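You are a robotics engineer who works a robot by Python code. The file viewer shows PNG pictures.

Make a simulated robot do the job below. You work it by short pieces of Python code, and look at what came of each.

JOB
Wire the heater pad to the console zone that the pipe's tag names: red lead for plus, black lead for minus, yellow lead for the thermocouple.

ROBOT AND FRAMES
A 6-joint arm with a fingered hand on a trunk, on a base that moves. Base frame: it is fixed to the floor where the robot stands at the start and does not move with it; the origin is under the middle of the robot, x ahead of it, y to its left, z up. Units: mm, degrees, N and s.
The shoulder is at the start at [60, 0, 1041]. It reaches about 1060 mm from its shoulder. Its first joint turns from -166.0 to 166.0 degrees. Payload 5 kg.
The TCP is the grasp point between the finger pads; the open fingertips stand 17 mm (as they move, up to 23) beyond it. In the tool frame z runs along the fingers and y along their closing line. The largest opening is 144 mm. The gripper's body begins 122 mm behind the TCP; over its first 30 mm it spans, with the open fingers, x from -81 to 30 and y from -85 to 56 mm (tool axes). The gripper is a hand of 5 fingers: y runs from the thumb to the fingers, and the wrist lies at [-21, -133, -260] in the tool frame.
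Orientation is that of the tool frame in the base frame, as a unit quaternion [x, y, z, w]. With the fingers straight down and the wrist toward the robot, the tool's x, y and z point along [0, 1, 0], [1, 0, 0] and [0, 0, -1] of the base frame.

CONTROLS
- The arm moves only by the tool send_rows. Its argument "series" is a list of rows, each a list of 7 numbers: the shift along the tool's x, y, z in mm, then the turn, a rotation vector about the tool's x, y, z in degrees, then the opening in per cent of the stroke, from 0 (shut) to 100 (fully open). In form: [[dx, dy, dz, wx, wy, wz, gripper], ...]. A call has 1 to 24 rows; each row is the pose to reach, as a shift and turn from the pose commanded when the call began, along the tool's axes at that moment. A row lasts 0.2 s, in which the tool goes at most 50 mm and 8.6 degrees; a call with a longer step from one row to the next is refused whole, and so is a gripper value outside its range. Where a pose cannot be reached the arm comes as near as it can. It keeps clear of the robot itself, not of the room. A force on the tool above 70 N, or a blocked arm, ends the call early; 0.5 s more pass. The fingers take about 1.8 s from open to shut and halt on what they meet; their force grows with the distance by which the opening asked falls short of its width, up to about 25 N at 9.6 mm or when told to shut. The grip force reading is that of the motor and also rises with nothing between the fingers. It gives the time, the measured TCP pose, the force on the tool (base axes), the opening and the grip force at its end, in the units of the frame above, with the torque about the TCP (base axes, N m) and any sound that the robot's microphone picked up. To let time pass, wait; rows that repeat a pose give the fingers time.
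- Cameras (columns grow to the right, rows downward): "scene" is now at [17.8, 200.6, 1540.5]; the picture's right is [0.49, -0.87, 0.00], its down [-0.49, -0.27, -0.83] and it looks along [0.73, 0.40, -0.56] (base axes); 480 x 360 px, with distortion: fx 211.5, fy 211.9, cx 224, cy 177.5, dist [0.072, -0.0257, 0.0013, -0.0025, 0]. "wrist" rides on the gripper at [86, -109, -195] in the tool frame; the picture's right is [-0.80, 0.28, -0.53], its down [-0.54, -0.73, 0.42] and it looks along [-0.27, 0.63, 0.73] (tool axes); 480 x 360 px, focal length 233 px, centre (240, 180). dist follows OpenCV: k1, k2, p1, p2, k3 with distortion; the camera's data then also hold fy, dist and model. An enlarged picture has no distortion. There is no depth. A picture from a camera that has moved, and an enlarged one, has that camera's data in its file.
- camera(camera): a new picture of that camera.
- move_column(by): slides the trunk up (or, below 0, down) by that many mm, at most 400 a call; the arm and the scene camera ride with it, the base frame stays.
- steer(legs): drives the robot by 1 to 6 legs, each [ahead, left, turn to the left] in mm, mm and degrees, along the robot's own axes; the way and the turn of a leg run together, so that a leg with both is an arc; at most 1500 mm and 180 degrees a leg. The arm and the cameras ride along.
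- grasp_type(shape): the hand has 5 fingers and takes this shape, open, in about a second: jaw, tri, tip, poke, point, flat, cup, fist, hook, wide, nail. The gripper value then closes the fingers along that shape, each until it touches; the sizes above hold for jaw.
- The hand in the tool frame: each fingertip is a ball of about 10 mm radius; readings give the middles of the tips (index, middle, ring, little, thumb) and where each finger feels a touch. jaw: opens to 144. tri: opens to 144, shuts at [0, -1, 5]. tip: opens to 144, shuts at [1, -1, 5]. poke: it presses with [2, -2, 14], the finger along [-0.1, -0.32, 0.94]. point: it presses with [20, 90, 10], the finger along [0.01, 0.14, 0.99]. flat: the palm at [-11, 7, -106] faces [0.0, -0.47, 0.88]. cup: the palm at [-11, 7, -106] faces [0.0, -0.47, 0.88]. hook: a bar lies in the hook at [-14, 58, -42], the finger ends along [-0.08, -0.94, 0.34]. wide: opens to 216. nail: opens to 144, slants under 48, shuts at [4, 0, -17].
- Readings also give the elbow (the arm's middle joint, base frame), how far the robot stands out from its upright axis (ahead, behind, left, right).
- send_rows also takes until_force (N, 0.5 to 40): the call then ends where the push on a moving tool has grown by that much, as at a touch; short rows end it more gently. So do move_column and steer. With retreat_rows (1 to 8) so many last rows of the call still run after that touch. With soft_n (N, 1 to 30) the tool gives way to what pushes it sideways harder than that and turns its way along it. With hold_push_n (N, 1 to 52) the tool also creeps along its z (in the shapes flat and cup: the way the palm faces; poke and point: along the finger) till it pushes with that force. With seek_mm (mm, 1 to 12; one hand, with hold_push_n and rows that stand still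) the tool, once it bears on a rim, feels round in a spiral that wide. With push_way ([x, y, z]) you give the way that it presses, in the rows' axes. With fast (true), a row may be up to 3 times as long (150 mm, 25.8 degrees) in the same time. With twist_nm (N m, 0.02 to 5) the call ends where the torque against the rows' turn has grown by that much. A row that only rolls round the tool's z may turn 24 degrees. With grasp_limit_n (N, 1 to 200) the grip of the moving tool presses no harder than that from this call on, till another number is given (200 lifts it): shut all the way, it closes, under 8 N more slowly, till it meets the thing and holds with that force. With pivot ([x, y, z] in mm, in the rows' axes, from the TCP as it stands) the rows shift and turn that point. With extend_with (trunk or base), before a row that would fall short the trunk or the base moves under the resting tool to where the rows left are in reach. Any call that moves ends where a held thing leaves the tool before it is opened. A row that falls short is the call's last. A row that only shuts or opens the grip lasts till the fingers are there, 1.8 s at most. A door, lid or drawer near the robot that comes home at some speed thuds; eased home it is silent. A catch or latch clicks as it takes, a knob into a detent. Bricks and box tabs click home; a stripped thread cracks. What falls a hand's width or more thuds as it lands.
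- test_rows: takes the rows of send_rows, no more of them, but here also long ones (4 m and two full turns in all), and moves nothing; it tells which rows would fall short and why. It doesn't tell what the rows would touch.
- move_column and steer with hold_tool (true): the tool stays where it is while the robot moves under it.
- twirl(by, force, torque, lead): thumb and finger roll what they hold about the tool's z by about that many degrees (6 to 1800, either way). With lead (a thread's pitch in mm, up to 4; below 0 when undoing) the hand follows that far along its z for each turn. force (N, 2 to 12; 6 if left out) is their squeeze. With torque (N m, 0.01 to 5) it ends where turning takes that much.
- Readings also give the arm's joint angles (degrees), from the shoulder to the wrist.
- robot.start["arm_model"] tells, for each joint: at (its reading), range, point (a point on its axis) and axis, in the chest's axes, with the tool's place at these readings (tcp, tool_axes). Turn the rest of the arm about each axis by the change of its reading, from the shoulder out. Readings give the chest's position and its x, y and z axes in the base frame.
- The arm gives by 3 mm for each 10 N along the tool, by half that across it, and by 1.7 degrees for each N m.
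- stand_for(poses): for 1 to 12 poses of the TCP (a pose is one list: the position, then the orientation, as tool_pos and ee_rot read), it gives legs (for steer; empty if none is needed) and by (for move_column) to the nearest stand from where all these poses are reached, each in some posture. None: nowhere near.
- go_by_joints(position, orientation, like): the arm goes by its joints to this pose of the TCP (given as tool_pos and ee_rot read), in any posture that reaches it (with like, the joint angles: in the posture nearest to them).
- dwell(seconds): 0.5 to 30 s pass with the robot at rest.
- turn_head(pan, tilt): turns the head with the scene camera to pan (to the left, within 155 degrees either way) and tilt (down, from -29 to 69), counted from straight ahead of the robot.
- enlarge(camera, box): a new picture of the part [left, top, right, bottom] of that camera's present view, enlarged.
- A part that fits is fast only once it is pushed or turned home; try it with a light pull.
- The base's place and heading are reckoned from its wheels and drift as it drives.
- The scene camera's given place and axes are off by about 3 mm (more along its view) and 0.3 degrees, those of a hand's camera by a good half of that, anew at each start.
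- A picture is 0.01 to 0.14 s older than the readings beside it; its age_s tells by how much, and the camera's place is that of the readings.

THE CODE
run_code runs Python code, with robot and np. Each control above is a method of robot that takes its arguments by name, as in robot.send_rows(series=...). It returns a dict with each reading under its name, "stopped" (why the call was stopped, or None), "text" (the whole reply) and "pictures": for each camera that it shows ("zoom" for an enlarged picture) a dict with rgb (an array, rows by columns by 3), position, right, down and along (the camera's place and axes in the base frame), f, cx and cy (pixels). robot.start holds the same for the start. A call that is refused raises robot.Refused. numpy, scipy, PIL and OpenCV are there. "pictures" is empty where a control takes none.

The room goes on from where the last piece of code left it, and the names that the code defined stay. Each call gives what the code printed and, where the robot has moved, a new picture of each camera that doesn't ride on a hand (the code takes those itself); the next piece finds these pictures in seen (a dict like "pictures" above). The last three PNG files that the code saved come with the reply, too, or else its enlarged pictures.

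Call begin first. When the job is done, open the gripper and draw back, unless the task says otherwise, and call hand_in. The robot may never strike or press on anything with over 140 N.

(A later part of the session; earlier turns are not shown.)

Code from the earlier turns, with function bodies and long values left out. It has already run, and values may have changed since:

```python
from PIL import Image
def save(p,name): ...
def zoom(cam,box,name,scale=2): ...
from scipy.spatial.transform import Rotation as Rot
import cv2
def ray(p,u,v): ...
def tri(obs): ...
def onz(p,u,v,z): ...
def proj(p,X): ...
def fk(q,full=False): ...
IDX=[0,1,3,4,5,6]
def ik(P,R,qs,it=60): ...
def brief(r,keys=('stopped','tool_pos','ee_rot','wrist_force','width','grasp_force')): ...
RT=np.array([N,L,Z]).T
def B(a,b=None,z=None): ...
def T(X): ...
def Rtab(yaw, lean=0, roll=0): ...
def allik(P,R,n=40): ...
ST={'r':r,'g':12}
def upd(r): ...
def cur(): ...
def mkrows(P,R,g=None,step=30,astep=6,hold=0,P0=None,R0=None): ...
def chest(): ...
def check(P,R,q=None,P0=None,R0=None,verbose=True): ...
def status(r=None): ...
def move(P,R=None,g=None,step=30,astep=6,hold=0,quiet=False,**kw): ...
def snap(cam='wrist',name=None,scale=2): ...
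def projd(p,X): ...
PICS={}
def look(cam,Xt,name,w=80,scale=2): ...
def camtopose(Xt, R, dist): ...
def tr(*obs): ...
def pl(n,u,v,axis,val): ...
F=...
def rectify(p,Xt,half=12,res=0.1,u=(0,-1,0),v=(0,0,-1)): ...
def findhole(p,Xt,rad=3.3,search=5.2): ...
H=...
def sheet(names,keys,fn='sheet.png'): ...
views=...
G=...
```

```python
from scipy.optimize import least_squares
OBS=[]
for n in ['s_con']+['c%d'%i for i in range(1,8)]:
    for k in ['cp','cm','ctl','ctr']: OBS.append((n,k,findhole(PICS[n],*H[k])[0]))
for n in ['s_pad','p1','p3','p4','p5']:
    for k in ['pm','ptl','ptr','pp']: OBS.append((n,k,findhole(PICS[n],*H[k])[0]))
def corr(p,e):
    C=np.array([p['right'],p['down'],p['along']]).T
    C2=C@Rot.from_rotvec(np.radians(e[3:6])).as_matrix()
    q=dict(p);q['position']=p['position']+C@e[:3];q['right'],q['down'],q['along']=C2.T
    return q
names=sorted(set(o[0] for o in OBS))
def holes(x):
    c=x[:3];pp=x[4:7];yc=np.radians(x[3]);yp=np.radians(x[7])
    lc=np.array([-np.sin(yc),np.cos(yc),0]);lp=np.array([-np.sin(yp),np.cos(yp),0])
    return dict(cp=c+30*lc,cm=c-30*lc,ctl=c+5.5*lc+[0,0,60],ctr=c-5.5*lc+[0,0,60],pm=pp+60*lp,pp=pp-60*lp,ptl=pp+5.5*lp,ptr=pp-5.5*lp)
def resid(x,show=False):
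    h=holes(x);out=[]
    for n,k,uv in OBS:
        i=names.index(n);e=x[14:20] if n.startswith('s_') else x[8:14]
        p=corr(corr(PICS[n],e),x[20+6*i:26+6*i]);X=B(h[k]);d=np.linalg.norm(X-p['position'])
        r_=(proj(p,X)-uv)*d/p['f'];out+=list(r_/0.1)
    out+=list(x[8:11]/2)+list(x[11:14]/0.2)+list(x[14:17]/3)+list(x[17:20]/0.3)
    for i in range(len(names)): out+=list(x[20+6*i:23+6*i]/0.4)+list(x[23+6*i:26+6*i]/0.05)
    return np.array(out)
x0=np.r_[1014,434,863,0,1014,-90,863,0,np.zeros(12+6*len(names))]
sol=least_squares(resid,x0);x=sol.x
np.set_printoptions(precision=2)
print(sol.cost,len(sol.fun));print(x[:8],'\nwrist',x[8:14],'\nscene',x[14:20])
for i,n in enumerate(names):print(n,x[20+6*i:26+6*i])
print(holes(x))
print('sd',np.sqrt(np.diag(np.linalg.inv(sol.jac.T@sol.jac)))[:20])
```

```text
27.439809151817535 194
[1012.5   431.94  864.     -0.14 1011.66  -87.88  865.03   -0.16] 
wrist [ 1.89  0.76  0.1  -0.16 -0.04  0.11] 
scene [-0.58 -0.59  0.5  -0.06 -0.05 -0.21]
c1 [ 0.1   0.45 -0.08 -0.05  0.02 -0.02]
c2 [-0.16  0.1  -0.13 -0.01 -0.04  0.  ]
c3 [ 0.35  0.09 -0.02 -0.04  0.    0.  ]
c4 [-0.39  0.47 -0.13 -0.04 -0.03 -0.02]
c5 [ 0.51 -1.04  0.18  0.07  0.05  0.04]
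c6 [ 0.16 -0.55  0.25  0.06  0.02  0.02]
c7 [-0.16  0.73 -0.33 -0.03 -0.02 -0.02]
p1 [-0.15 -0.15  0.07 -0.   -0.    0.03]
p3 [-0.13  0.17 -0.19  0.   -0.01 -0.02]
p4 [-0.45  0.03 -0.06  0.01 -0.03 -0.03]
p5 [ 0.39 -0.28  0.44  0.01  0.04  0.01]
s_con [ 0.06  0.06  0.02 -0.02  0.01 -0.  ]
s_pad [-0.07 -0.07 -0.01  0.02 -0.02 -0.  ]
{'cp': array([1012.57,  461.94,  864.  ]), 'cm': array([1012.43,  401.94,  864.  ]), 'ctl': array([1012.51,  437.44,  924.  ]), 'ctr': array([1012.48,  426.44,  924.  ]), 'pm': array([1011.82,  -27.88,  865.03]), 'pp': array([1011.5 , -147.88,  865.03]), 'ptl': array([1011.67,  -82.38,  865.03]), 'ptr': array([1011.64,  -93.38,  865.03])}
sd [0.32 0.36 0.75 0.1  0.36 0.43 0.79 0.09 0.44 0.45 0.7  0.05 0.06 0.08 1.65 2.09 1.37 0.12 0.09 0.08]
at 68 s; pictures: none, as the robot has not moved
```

```python
EW=x[8:14].copy();ES=x[14:20].copy();HO=holes(x)
def isscene(p): return p['position'][2]>1450 and T(p['position'])[0]<330
def cp(n):
    p=PICS[n];return corr(p,ES if isscene(p) else EW)
def tr(*obs):
    X,res=tri([(cp(n),u/2,v/2) for n,u,v in obs]);return T(X),res
def pl(n,u,v,axis,val):
    o,d=ray(cp(n),u/2,v/2);o=T(o);d=T(d);return o+d*(val-o[axis])/d[axis]
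def pj(n,X): return proj(cp(n),B(X))*2
np.set_printoptions(precision=1)
RP={}
for k,v in F.items():
    if k[0]=='r': RP[k]=tr(*v)[0];print(k,*tr(*v))
print(np.linalg.norm(RP['r1tip']-RP['r1front']),np.linalg.norm(RP['r1rear']-RP['r1front']))
print('dia',np.linalg.norm(pl('r2',213,414,2,831)-pl('r2',362,350,2,831)),'pin',np.linalg.norm(pl('r2',205,282,2,831)-pl('r2',254,262,2,831)))
print('table',pl('c2',200,540,0,1012.5),pl('s_con',104,541,0,1012.5),pl('s_con',851,458,0,1012.5),'top',pl('s_con',875,78,0,1012.5))
print('pad',pl('s_pad',214,670,0,1011.7),pl('s_pad',676,468,0,1011.7))
print('black',[pl('k_s',*uv,2,830.5) for uv in [(379,245),(540,398),(526,163),(692,306)]])
print('y1 tips',tr(('y_b',298,128),('y_s',307,305),('y_a',329,343)),tr(('y_b',278,170),('y_s',305,346),('y_a',290,378)))
print('y2 tips',tr(('y_b',156,534),('y_s',424,502)),tr(('y_b',139,568),('y_s',420,541)))
print('y1 top corners',tr(('y_b',497,99),('y_s',378,222)),tr(('y_b',465,208),('y_s',410,271)),tr(('y_b',770,283),('y_s',576,207)),tr(('y_b',789,184),('y_s',542,162)))
print('y2 top corners',tr(('y_b',376,490),('y_s',497,414)),tr(('y_b',337,617),('y_s',533,465)),tr(('y_b',675,680),('y_s',701,397)),tr(('y_b',698,567),('y_s',666,349)))
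print('bottom',tr(('y_b',404,276),('y_s',407,362)),tr(('y_b',280,672),('y_s',526,558)))
```

```text
r1tip [985.7 337.  831. ] [0.37, 1.08, 1.41]
r1rear [944.6 280.9 832. ] [0.44, 1.3, 1.51]
r1front [967.5 314.4 833. ] [0.11, 1.11, 1.2]
r2tip [953.1 360.2 830.9] [0.38, 0.93, 1.22]
r2rear [912.2 303.7 831.9] [0.45, 1.22, 1.39]
r2front [935.6 337.2 832.6] [0.18, 1.12, 1.25]
29.114433054670876 40.59169233278522
dia 19.910347897403206 pin 6.5311943443994975
table [1012.5  467.6  819.4] [1012.5  626.2  821. ] [1012.5  237.   819.9] top [1012.5  237.4 1049.8]
pad [1011.7    6.1  820.9] [1011.7 -183.4  905.3]
black [array([977. , 706.3, 830.5]), array([920.4, 665.4, 830.5]), array([999.8, 674.9, 830.5]), array([944.3, 633.4, 830.5])]
y1 tips (array([685.3, 325.2, 837.1]), [0.81, 0.89, 0.12]) (array([685.3, 325. , 825.5]), [0.94, 1.02, 0.12])
y2 tips (array([646.8, 314.9, 836.4]), [0.89, 0.89]) (array([646.4, 314.7, 825.7]), [1.2, 1.2])
y1 top corners (array([696.8, 311.2, 840.1]), [0.78, 0.78]) (array([684.5, 308.4, 842.9]), [1.2, 1.2]) (array([693.2, 279. , 841.9]), [0.72, 0.72]) (array([704.9, 281.8, 839.1]), [0.51, 0.51])
y2 top corners (array([657.3, 301. , 841.3]), [0.79, 0.79]) (array([645.1, 298.3, 844.9]), [0.95, 0.95]) (array([653.9, 268.9, 843.4]), [0.79, 0.79]) (array([664.7, 271.6, 841.4]), [0.66, 0.66])
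bottom (array([684.4, 308.5, 818.5]), [0.31, 0.31]) (array([645.1, 298.1, 819.1]), [0.49, 0.49])
at 68 s; pictures: none, as the robot has not moved
```

```python
PO=np.array([0,-0.4,5.0])
def tcp_for(X,R): return np.array(X,float)-R@PO
move([860,-50,980],Rtab(0,30))
ok,q=check([860,320,960],Rtab(20,30));p0,r0=np.array([860,320,960.]),Rtab(20,30)
for nm,X,R in [('r2',[925,321,830],Rtab(54,30)),('r1',[958,298,830],Rtab(54,30)),('k1',[961,646,830],Rtab(37,30)),('k2',[938,678,830],Rtab(36,30)),
  ('cp',[994,462,864],Rtab(0,30)),('pp',[994,-148,864],Rtab(0,30)),('ctc',[994,432,924],Rtab(0,30)),('y1',[695,295,830],Rtab(106,30)),('y1',[695,295,830],Rtab(106,0))]:
    print(nm,end=' ');check(tcp_for(X,R),R,q,p0,r0)
print(T(ST['r']['chest position']))
```

```text
t 69.5 pos [858.4 -50.4 979.5] yaw/roll/lean [-0.1 -0.2 30.3] F [-0.  -0.1 -1.2] w 16.5 gf 0.1 q [ 27.  16. 104. -61.  31. 108.] 
path ok True end q [-11.1   6.1 120.7 -74.9  42.3 128.6] max step 2.1
r2 path ok False end q [   4.7   25.3  114.1 -164.     4.6  172. ] max step 15.9
r1 path ok False end q [   5.5   29.5  106.4 -164.     0.5  172. ] max step 17.4
k1 path ok True end q [-34.6  42.9  85.7 -77.1  46.9 133.4] max step 2.8
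k2 path ok True end q [-38.5  43.3  85.  -76.8  51.1 134.3] max step 3.0
cp path ok True end q [-25.7  45.8  75.1 -74.   75.3 131.5] max step 3.3
pp path ok True end q [ 29.   49.3  68.9 -55.3  31.1  99.6] max step 5.2
ctc path ok True end q [-23.3  39.5  76.8 -73.3  76.7 125.5] max step 3.0
y1 path ok False end q [ 29.3  17.6 128.2 -95.7 -57.7 105.6] max step 85.6
y1 path ok False end q [ 13.2   0.9 141.2 -99.5 -20.4  86.4] max step 86.7
[ 194.2  314.  1041.6]
at 69 s; pictures: scene
```

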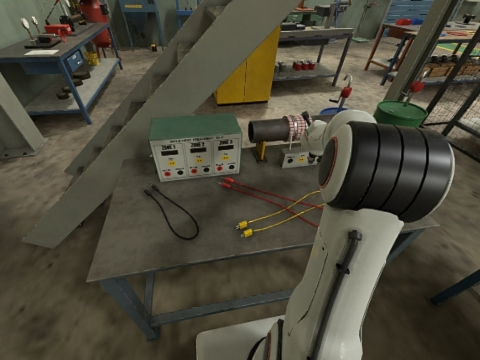

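```python
POSES=[('r2',[925,321,830],Rtab(54,30)),('r1',[958,298,830],Rtab(54,30)),('k1',[961,646,830],Rtab(37,30)),('k2',[938,678,830],Rtab(36,30)),
  ('cp',[994,462,864],Rtab(0,30)),('pp',[994,-148,864],Rtab(0,30)),('ctc',[994,432,924],Rtab(0,30)),('y1',[695,295,830],Rtab(106,30)),('y1',[695,295,830],Rtab(106,0))]
for c in [(194,314,840),(194,314,740),(194,150,840),(194,100,940)]:
    print(c)
    for nm,X,R in POSES:
        best=None
        for s in ([0,20,0,100,-60,50,100],[0,20,0,100,0,40,0],[0,20,0,100,60,40,-60]):
            qq,ok=ik(tcp_for(X,R)-np.array(c),R,s)
            if ok and qq[5]>0: best=qq;break
        print('  ',nm,None if best is None else best[IDX].round())
```

```text
(194, 314, 840)
   r2 [  4.   8. 107.  -2.  22.  33.]
   r1 [  7.  13. 100.   2.  24.  27.]
   k1 [-35.  30.  77. -64.  62. 104.]
   k2 [-38.  30.  76. -66.  66. 106.]
   cp [-26.  36.  62. -75.  94. 106.]
   pp [ 29.  41.  54. -42.  53.  70.]
   ctc [-23.  34.  57. -76.  98.  97.]
   y1 [ 29.  -3. 119.  30.  76. -80.]
   y1 [ 13. -18. 127.  14.  48. -57.]
(194, 314, 740)
   r2 [ 4.  4. 97. -7. 38. 31.]
   r1 [ 7. 10. 90. -5. 39. 26.]
   k1 [-35.  29.  65. -62.  74.  89.]
   k2 [-38.  29.  64. -65.  78.  91.]
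   cp [-26.  39.  44. -81. 109.  88.]
   pp [ 29.  46.  32. -42.  72.  55.]
   ctc [-23.  41.  31. -85. 117.  75.]
   y1 [ 29.  -7. 109.  22.  88. -73.]
   y1 [ 13. -20. 114.   4.  64. -54.]
(194, 150, 840)
   r2 [-15.  10. 104. -39.  28.  79.]
   r1 [-12.  14.  99. -33.  28.  71.]
   k1 [-45.  54.  37. -68.  85.  92.]
   k2 [-49.  59.  28. -71.  92.  90.]
   cp None
   pp [ 16.  28.  74. -55.  55.  90.]
   ctc None
   y1 [  6. -11. 127.  39.  56. -58.]
   y1 [-16. -18. 126. -10.  40. -11.]
(194, 100, 940)
   r2 [-21.  19. 107. -66.  22. 113.]
   r1 [-17.  23. 102. -59.  20. 105.]
   k1 [-48.  70.  23. -69.  86.  95.]
   k2 None
   cp None
   pp [ 11.  30.  85. -64.  48. 110.]
   ctc None
   y1 [ -2.  -2. 134.  61.  40. -70.]
   y1 [-24.  -8. 133. -20.  22.  14.]
at 69 s; pictures: none, as the robot has not moved
```

```python
r=upd(robot.move_column(by=-200,hold_tool=True));status();print(r['chest position'],r['stands out'])
def isscene(p): return T(p['position'])[0]<330
R=Rtab(54,30);X=np.array([925,321.3,830.5])
ok,q=check(tcp_for(X+[-30,0,120],R),R)
if ok:
    move(tcp_for(X+[-30,0,120],R),R,g=20)
    move(tcp_for(X+[0,0,45],R),R)
    print(ST['r']['fingertips'])
    snap('wrist','w.png');look('wrist',X+[5,5,10],'g',110)
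    upd(robot.turn_head(pan=-10,tilt=32))
```

```text
t 72.8 pos [858.  -50.6 980.5] yaw/roll/lean [ 0.1 -0.2 30.1] F [ 0.3 -1.   0.2] w 16.5 gf 0.1 q [ 27.  10.  84. -44.  56.  71.] 
[77.0, 360.2, 840.1] [683.0, 319.0, 319.0, 423.0]
path ok True end q [ 4.3 -0.7 99.6 -8.1 40.5 30. ] max step 2.5
t 75.9 pos [890.6 321.1 954.8] yaw/roll/lean [54.1  0.  29.7] F [0.3 0.3 0.5] w 27.7 gf 0.2 q [  4.  -1. 100.  -8.  41.  30.] 
t 77.0 pos [925.4 319.9 880.4] yaw/roll/lean [54.1  0.  29.9] F [0.  0.6 0.9] w 27.8 gf 0.0 q [  4.   6. 102.  -4.  29.  32.] 
[[0.1, 23.7, 5.5], [-12.3, -4.7, -66.6], [-35.4, -10.1, -78.3], [-52.7, -11.7, -88.3], [-0.3, -25.4, 4.1]]
at 78 s; pictures: scene, w.png, g.png
```

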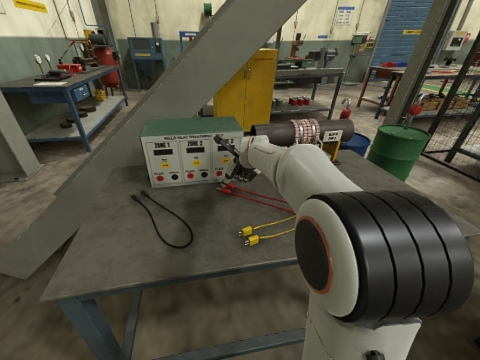

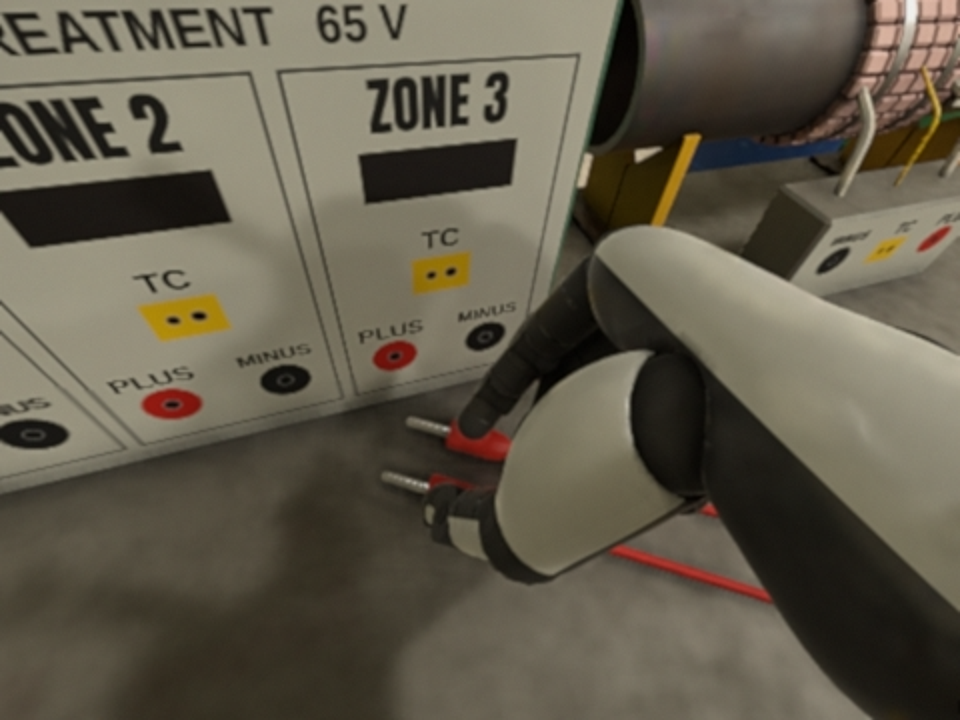

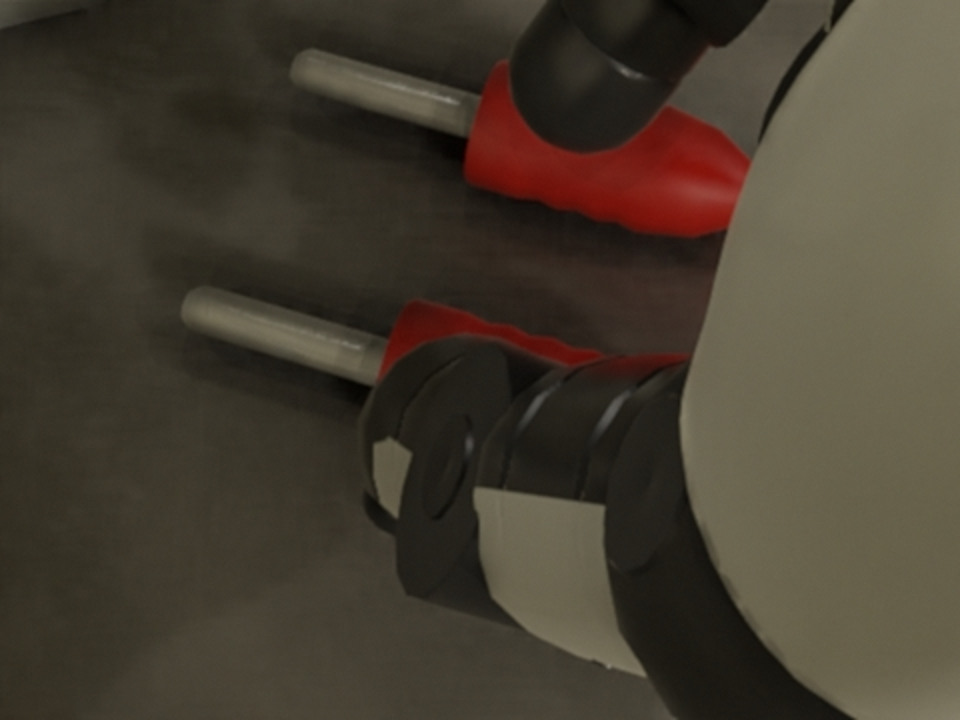

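```python
print(pj('g',RP['r2tip']),pj('g',RP['r1tip']))
def fine(P,R,n=2,tol=0.5,**kw):
    for i in range(n):
        p,r0=cur()
        if np.linalg.norm(p-P)<tol and np.degrees(Rot.from_matrix(r0.T@R).magnitude())<0.35:break
        r=move(P,R,quiet=True,hold=1,**kw)
        if r['stopped']:break
    status()
def tips():
    p,R=cur();f=np.array(ST['r']['fingertips']);return p+R@f[0],p+R@f[4]
def touch(r=None):
    r=r or ST['r']
    print([l for l in r['text'].split('\n') if 'touch' in l or 'feel' in l or 'sound' in l or 'hear' in l])
Xg=X-3.3*R[:,1]
move(tcp_for(Xg+[0,0,22],R),R,step=10);fine(tcp_for(Xg+[0,0,22],R),R)
r=move(tcp_for(Xg+[0,0,-1.5],R),R,step=2,until_force=2.5);print(tips());touch()
look('wrist',X+[5,5,5],'g',110);look('scene',X+[5,5,5],'gs',60)
```

```text
[181.9 301.6] [291.1  63.2]
t 79.1 pos [922.2 319.  857. ] yaw/roll/lean [54.   0.3 30.4] F [-0.5  0.7  0.2] w 27.8 gf 0.0 q [  4.   6. 106.  -1.  25.  32.] 
t 80.2 pos [920.3 321.6 857. ] yaw/roll/lean [53.9  0.1 29.8] F [-0.8 -0.7 -0.1] w 27.8 gf 0.1 q [  4.   6. 105.  -4.  26.  34.] 
t 83.1 pos [922.4 321.  838.4] yaw/roll/lean [54.1  0.1 30.2] F [-1.2  0.1 -0.5] w 27.6 gf 0.0 q [  4.   7. 107.  -1.  22.  33.] STOP:stopped in row 12: the force on the tool changed by as much as was asked; the commanded pose now lies on the row's line, as far along as the tool got
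(array([943.3, 309.5, 833.7]), array([902.2, 337.1, 835.4]))
['touch: [-, -, -, -, [-7.8, -27.1, 16.9]]']
at 83 s; pictures: scene, g.png, gs.png
```

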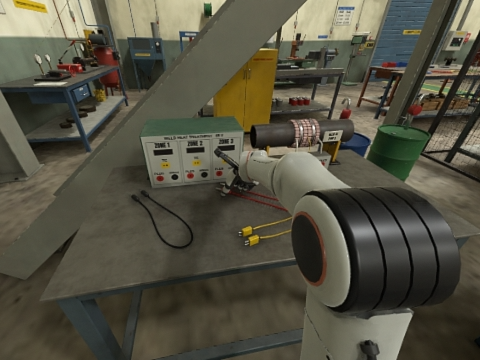

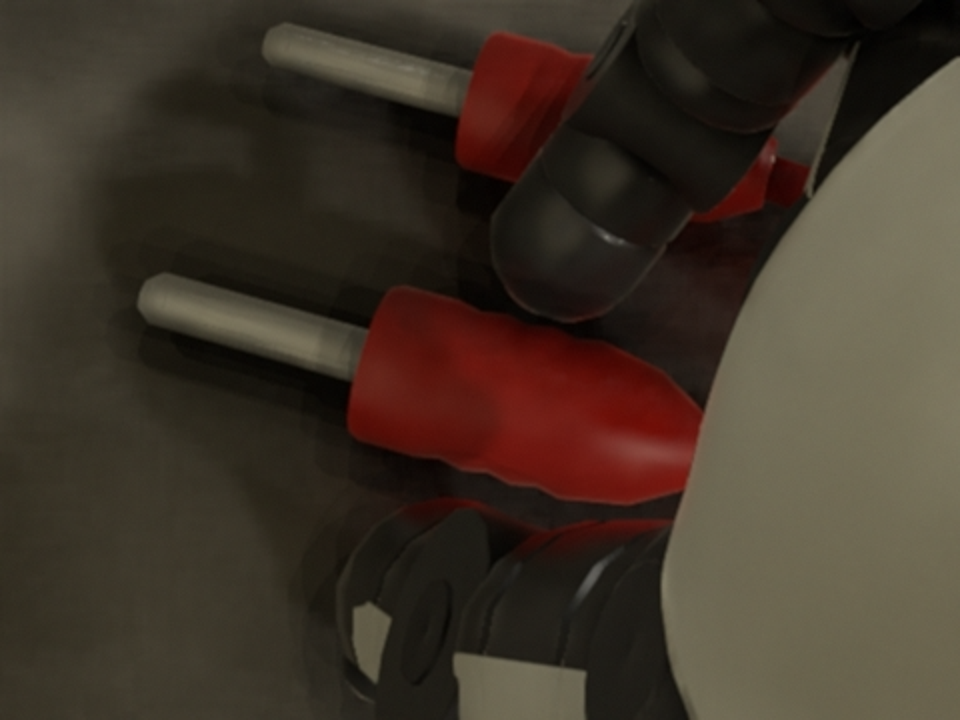

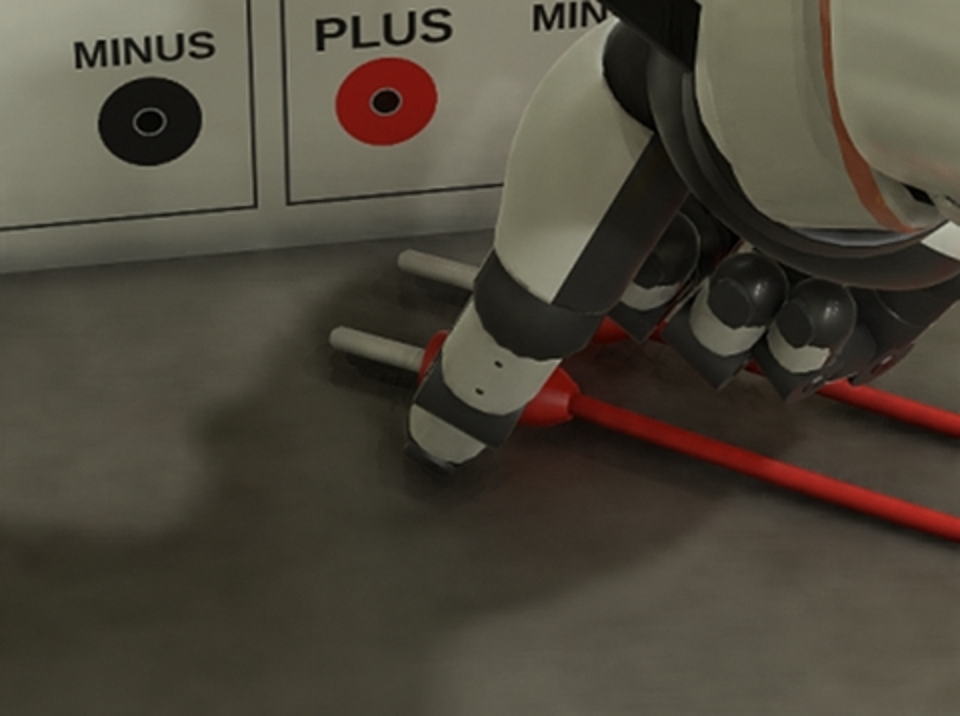

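```python
def grip(g,n=2,**kw):
    ST['g']=g;r=upd(robot.send_rows(series=[[0,0,0,0,0,0,g]]*n,**kw));status();print(r['fingertips'][0],r['fingertips'][4]);touch();return r
def rel(d,g=None,n=1,hold=0,w=(0,0,0),**kw):
    # shift d and turn w given in table axes, from the commanded pose
    if g is not None:ST['g']=g
    p,R=cur();dd=R.T@np.array(d,float);ww=R.T@np.array(w,float)
    rows=[[float(v) for v in [*(dd*k/n),*(ww*k/n),ST['g']]] for k in range(1,n+1)];rows+=[rows[-1]]*hold
    r=upd(robot.send_rows(series=rows,**kw));status();return r
rel(2.0*R[:,1]+[0,0,0.3],g=17,n=2,hold=1)
grip(0,3)
look('wrist',X+[5,5,5],'g',110)
rel([0,0,24],n=4,hold=2);touch()
look('wrist',X+[5,5,29],'g2',110);look('scene',X+[5,5,25],'gs',60)
```

```text
t 84.2 pos [923.2 318.8 839.1] yaw/roll/lean [54.   0.  30.2] F [-0.6  0.1  0.8] w 23.4 gf 0.0 q [  4.   8. 107.  -1.  22.  32.] 
t 86.0 pos [924.5 320.2 839. ] yaw/roll/lean [54.   0.  30.2] F [-0.2  0.1  0.5] w 11.4 gf 10.9 q [  4.   8. 107.  -1.  22.  33.] 
[1.9, 13.6, 5.8] [-0.3, -18.0, 3.7]
['touch: [[-0.1, 6.9, 7.2], -, -, -, [-0.4, -10.3, 6.8]]']
t 87.6 pos [922.9 319.8 862.3] yaw/roll/lean [54.   0.  30.2] F [ 0.1  0.1 -0.2] w 11.5 gf 11.5 q [  4.   6. 105.  -2.  26.  32.] 
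['touch: [[-0.3, 7.2, 7.0], -, -, -, [-0.9, -9.7, 6.9]]']
at 88 s; pictures: scene, g.png, g2.png, gs.png
```

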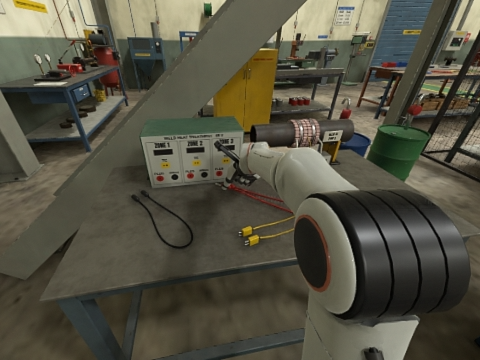

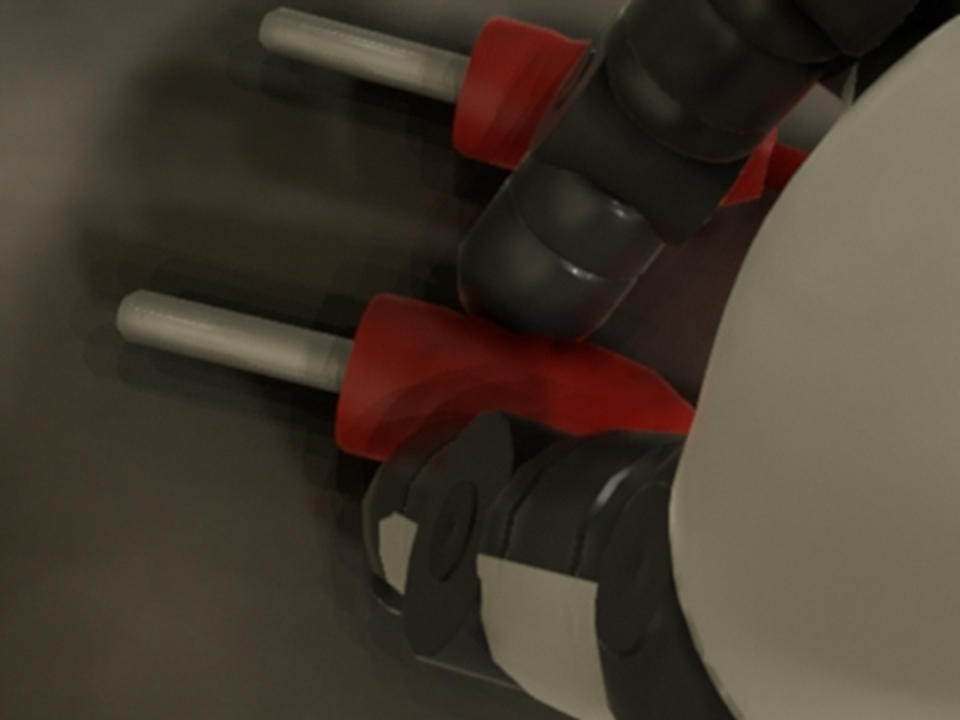

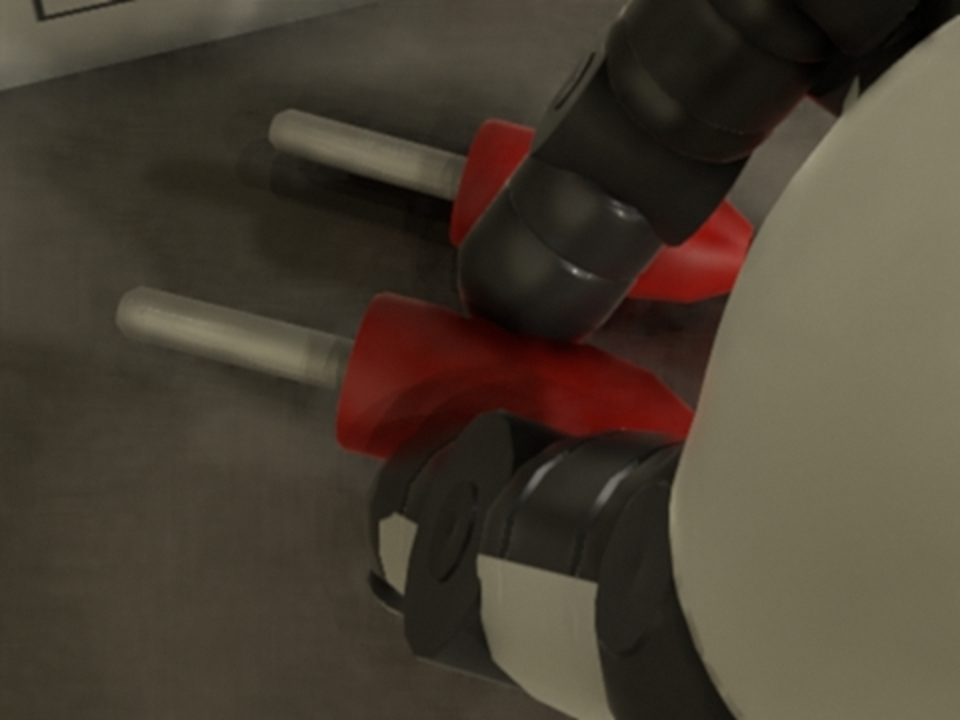

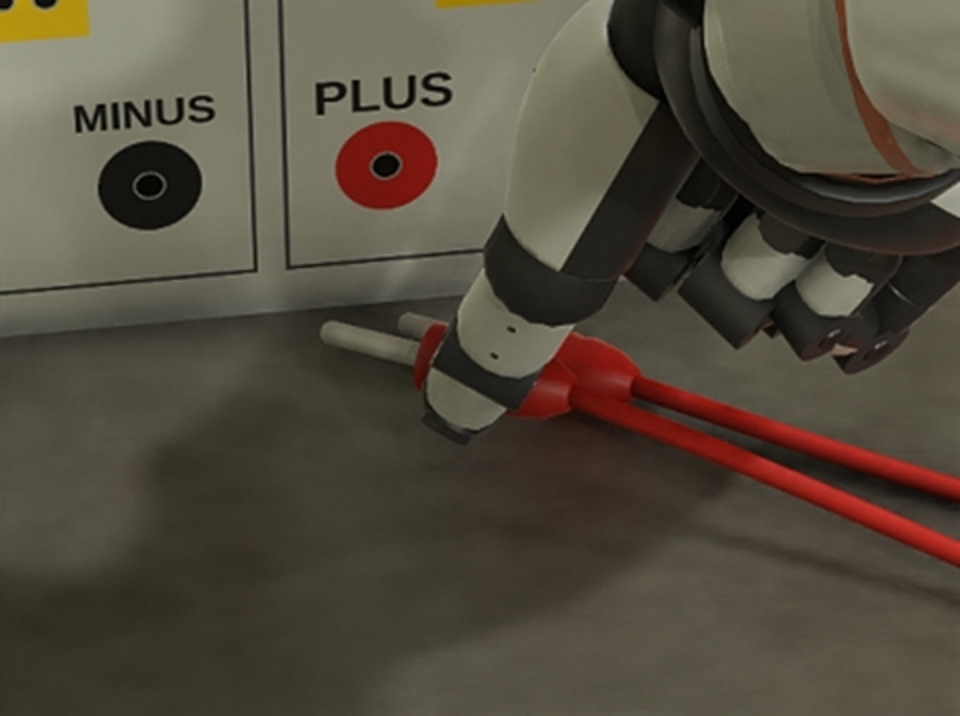

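```python
R=Rtab(0,30);Xp=np.array([938,462,866.])
ok,q=check(tcp_for(Xp,R),R)
move(tcp_for([915,370,875],Rtab(35,30)),Rtab(35,30),step=12,astep=3)
move(tcp_for(Xp,R),R,step=12,astep=3);fine(tcp_for(Xp,R),R);touch()
snap('wrist','w.png');look('wrist',Xp+[35,0,0],'g',120);look('scene',Xp+[35,0,0],'gs',48)
```

```text
path ok True end q [-28.   26.8  76.1 -75.   92.  112. ] max step 11.8
t 89.5 pos [915.8 369.7 880.3] yaw/roll/lean [35.1 -0.4 30.2] F [0.6 0.4 0.6] w 10.5 gf 13.6 q [-10.   4. 104. -51.  42.  90.] 
t 92.5 pos [932.3 460.2 868. ] yaw/roll/lean [-0.   0.  29.6] F [ 0.4 -0.5 -0.7] w 10.5 gf 11.2 q [-28.  26.  77. -75.  92. 112.] 
t 95.2 pos [934.7 461.4 870.4] yaw/roll/lean [-0.1  0.1 30. ] F [0.  0.3 0.3] w 0.0 gf 8.0 q [-28.  27.  76. -75.  92. 112.] STOP:stopped in row 2: the held thing left the tool; the commanded pose is now the measured one
t 95.2 pos [934.7 461.4 870.4] yaw/roll/lean [-0.1  0.1 30. ] F [0.  0.3 0.3] w 0.0 gf 8.0 q [-28.  27.  76. -75.  92. 112.] STOP:stopped in row 2: the held thing left the tool; the commanded pose is now the measured one
[]
at 95 s; pictures: scene, w.png, g.png, gs.png
```

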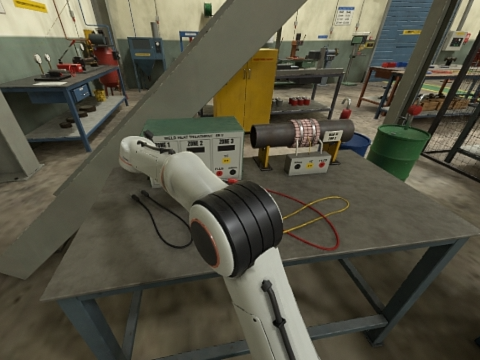

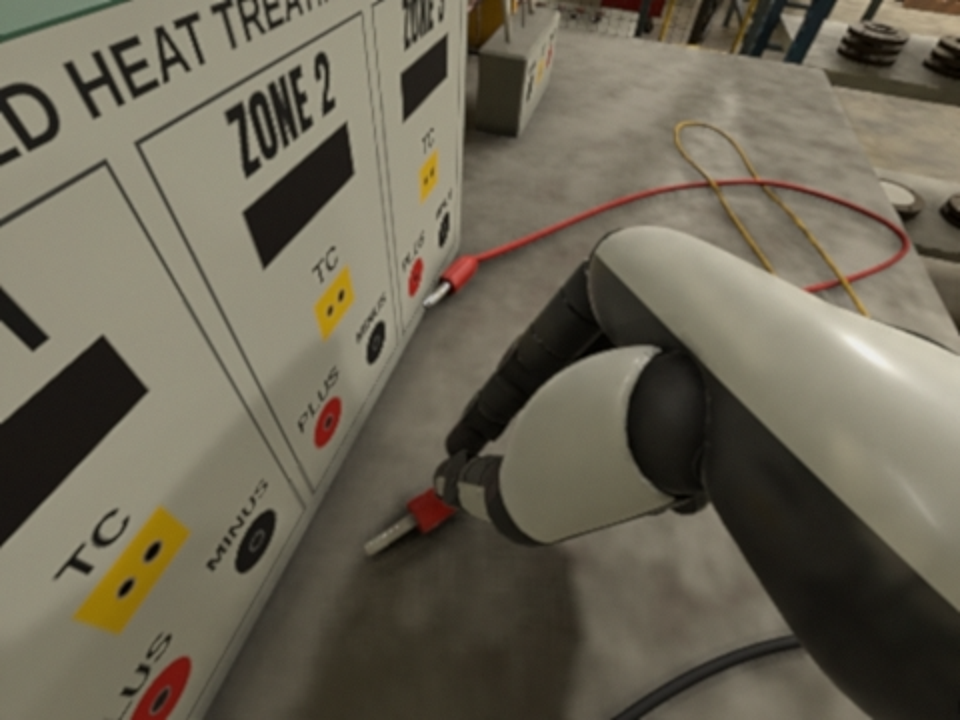

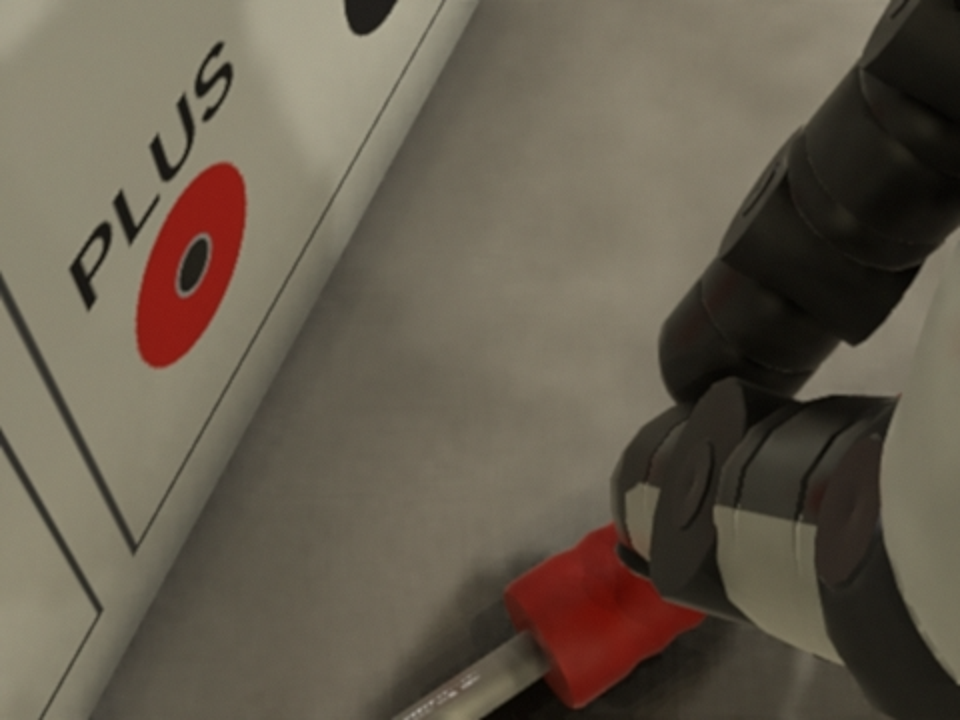

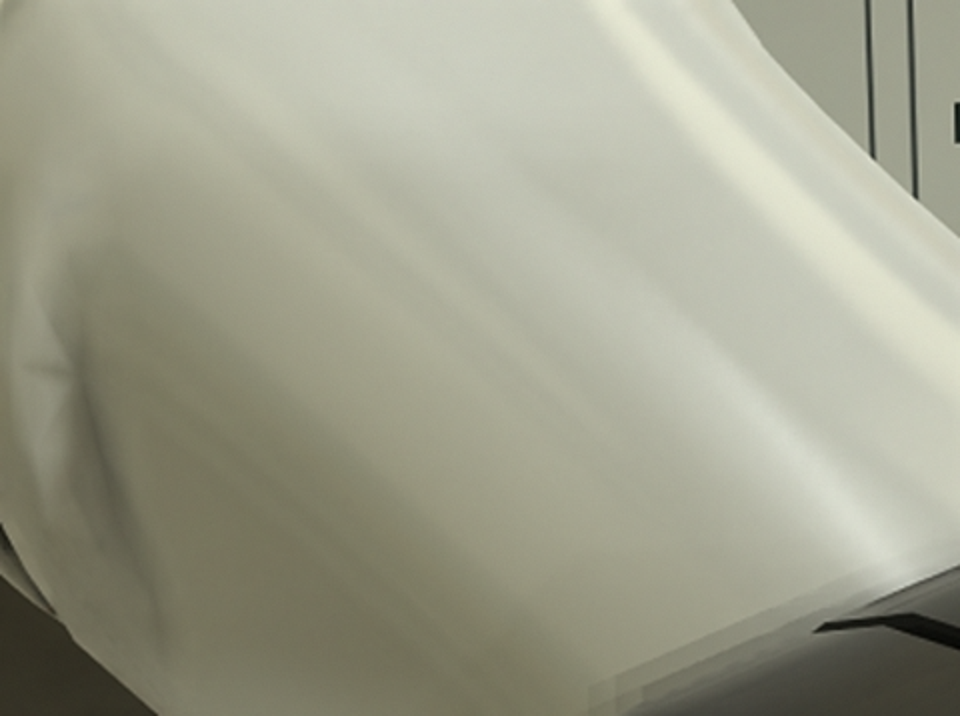

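```python
move([890,440,930],Rtab(10,30),g=10)
upd(robot.grasp_type(shape='nail'));grip(22,1)
move([900,420,915],Rtab(25,20))
snap('wrist','w.png');look('wrist',[950,480,830],'g',120)
```

```text
t 96.3 pos [890.  440.3 930.5] yaw/roll/lean [10.1 -0.2 30.2] F [1.3 0.3 0.1] w 12.0 gf 0.1 q [-26.  12.  89. -71.  84. 106.] 
t 99.2 pos [890.3 440.3 930.8] yaw/roll/lean [10.  -0.3 30. ] F [-0.2 -0.1  0. ] w 41.9 gf 0.0 q [-27.  12.  88. -72.  84. 105.] 
[2.2, 26.8, -16.3] [1.3, -32.5, -15.2]
[]
t 100.6 pos [901.  419.9 915.3] yaw/roll/lean [25.3  0.1 19.9] F [ 0.3  0.1 -1.1] w 31.6 gf 0.1 q [-20.  12.  87. -61.  75.  83.]
at 101 s; pictures: scene, w.png, g.png
```

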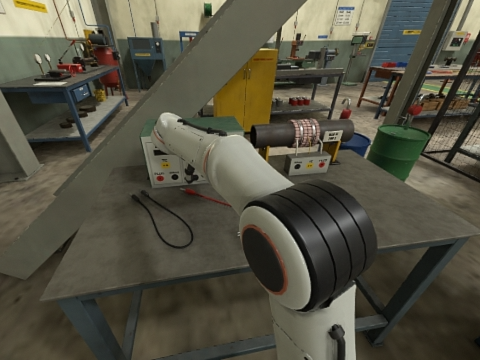

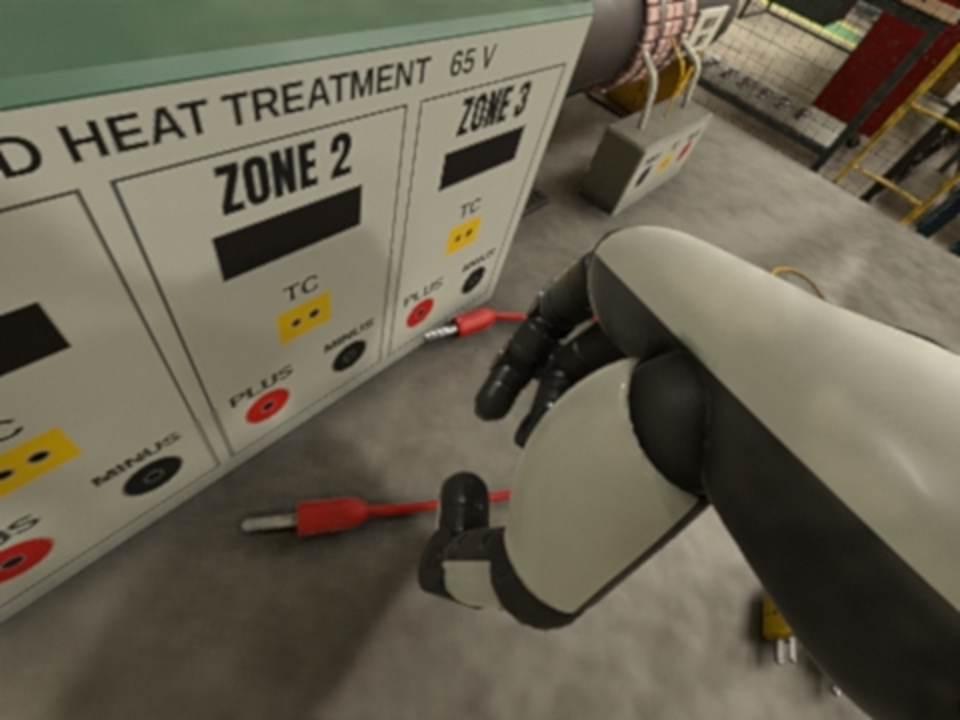

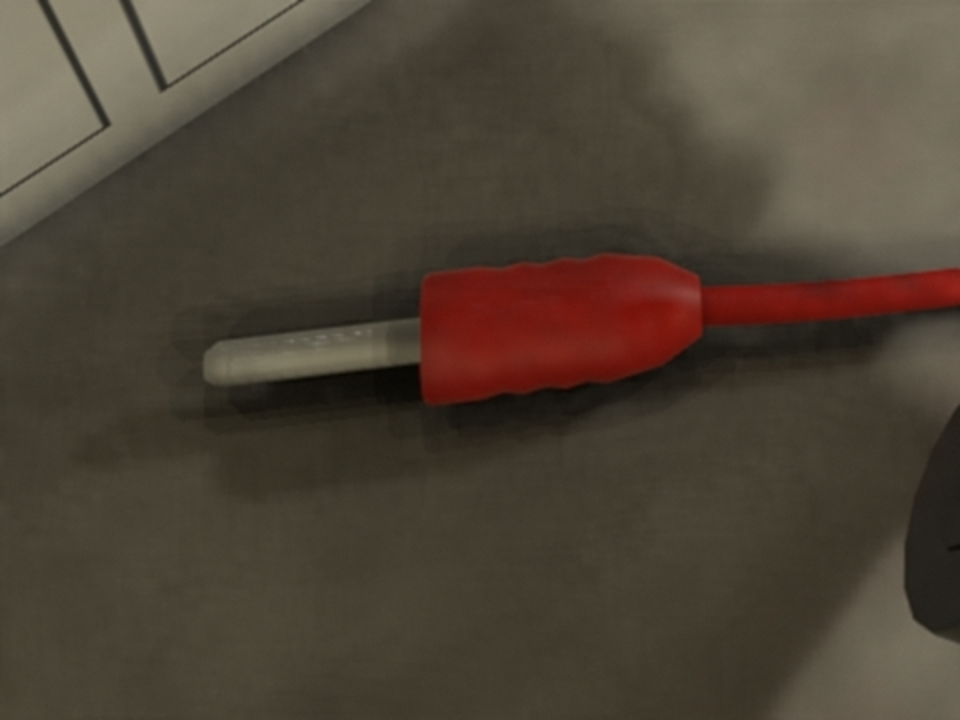

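```python
def plugpose(n,tip,rear,z=830.3):
    a=pl(n,*tip,2,z);b=pl(n,*rear,2,z);e=(a-b)/np.linalg.norm(a-b)
    yaw=np.degrees(np.arctan2(e[1],e[0]));print('tip',a,'rear',b,'len',round(np.linalg.norm(a-b),1),'yaw',round(yaw,1))
    return (a+b)/2+35*e,e,yaw
tp,e,yaw=plugpose('g',(203,363),(701,306))
X=tp-48*e
PO=np.array([2.5,-0.8,-16.0])
R=Rtab(yaw,15)
ok,q=check(tcp_for(X+[0,0,30],R),R)
move(tcp_for(X+[0,0,30],R),R,step=15);fine(tcp_for(X+[0,0,30],R),R);print(ST['r']['fingertips'])
r=move(tcp_for(X+[0,0,-4],R),R,step=2,until_force=3);print(tips());touch()
look('wrist',X+[5,5,5],'g',120);look('scene',X+[5,5,5],'gs',60)
```

```text
tip [973.8 507.1 830.3] rear [932.  450.9 830.3] len 70.0 yaw 53.4
path ok True end q [-17.4  19.1  86.7 -45.1  52.   62.1] max step 1.5
t 102.4 pos [947.2 470.2 845. ] yaw/roll/lean [53.2  0.1 14.9] F [ 0.4 -0.9  0.3] w 31.6 gf 0.1 q [-17.  19.  86. -45.  52.  62.] 
t 103.5 pos [946.1 468.2 843.5] yaw/roll/lean [53.7  0.1 15.1] F [ 0.3  0.9 -0.4] w 31.6 gf 0.0 q [-17.  19.  87. -44.  52.  62.] 
[[2.6, 26.0, -15.5], [-12.2, -6.0, -67.5], [-36.1, -9.5, -79.2], [-51.7, -12.4, -88.1], [4.1, -26.6, -17.7]]
t 107.7 pos [946.8 470.1 813.3] yaw/roll/lean [53.7  0.1 15.1] F [ 0.4 -1.3  1.3] w 32.1 gf 0.1 q [-17.  20.  90. -46.  48.  66.] STOP:stopped in row 17: the force on the tool changed by as much as was asked; the commanded pose now lies on the row's line, as far along as the tool got
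(array([966.8, 453.4, 828.9]), array([925. , 485.3, 831.5]))
['touch: [[-3.4, 19.5, -7.4], -, -, -, [-2.3, -20.0, -7.1]]']
at 108 s; pictures: scene, g.png, gs.png
```

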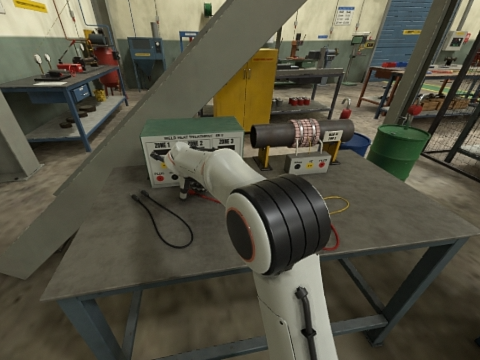

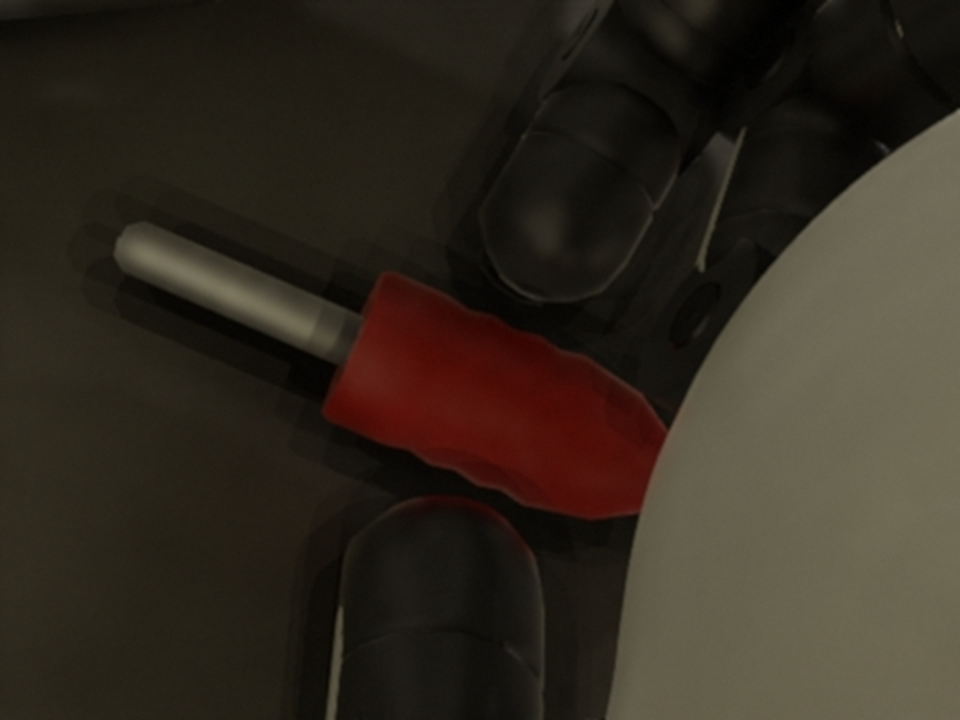

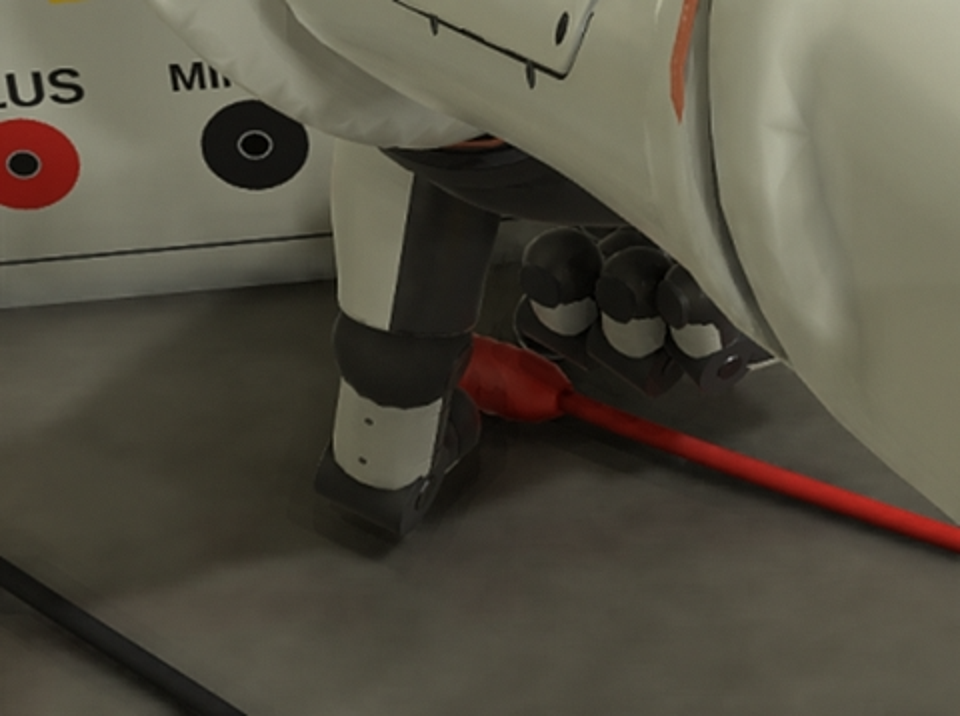

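```python
grip(0,3,grasp_limit_n=5,hold_push_n=3)
look('wrist',X+[5,5,5],'g',120)
grip(0,4,grasp_limit_n=25)
rel([0,0,24],n=3,hold=2);touch()
look('wrist',X+[5,5,29],'g2',120)
upd(robot.dwell(seconds=5));status();touch()
look('wrist',X+[5,5,29],'g3',120)
```

```text
t 109.4 pos [947.2 470.7 813.2] yaw/roll/lean [53.6 -0.  15. ] F [-0.4  0.4  2.6] w 15.7 gf 5.6 q [-17.  20.  90. -46.  48.  66.] 
[3.7, 16.5, -16.2] [3.7, -20.5, -19.0]
['touch: [[2.8, 8.0, -14.2], -, -, -, [2.0, -10.9, -16.3]]']
t 110.7 pos [947.2 470.6 813.3] yaw/roll/lean [53.6 -0.1 15.1] F [-0.2  0.3  2.4] w 12.6 gf 24.8 q [-17.  20.  90. -46.  48.  66.] 
[5.6, 15.4, -16.1] [3.0, -18.3, -19.3]
['touch: [[4.5, 8.2, -16.0], -, -, -, [3.6, -10.6, -17.6]]']
t 112.1 pos [946.3 469.9 836.7] yaw/roll/lean [53.6 -0.1 15.1] F [-0.3 -0.3 -0.5] w 12.6 gf 11.2 q [-17.  19.  87. -45.  51.  63.] 
['touch: [[3.8, 7.0, -16.1], -, -, -, [2.6, -10.9, -17.0]]']
t 117.1 pos [946.4 470.  836.4] yaw/roll/lean [53.6 -0.1 15.1] F [-0.2 -0.2 -0.3] w 12.8 gf 11.0 q [-17.  19.  87. -45.  51.  63.] 
['touch: [[2.9, 9.3, -15.6], -, -, -, [3.9, -9.6, -18.2]]']
at 117 s; pictures: scene, g.png, g2.png, g3.png
```

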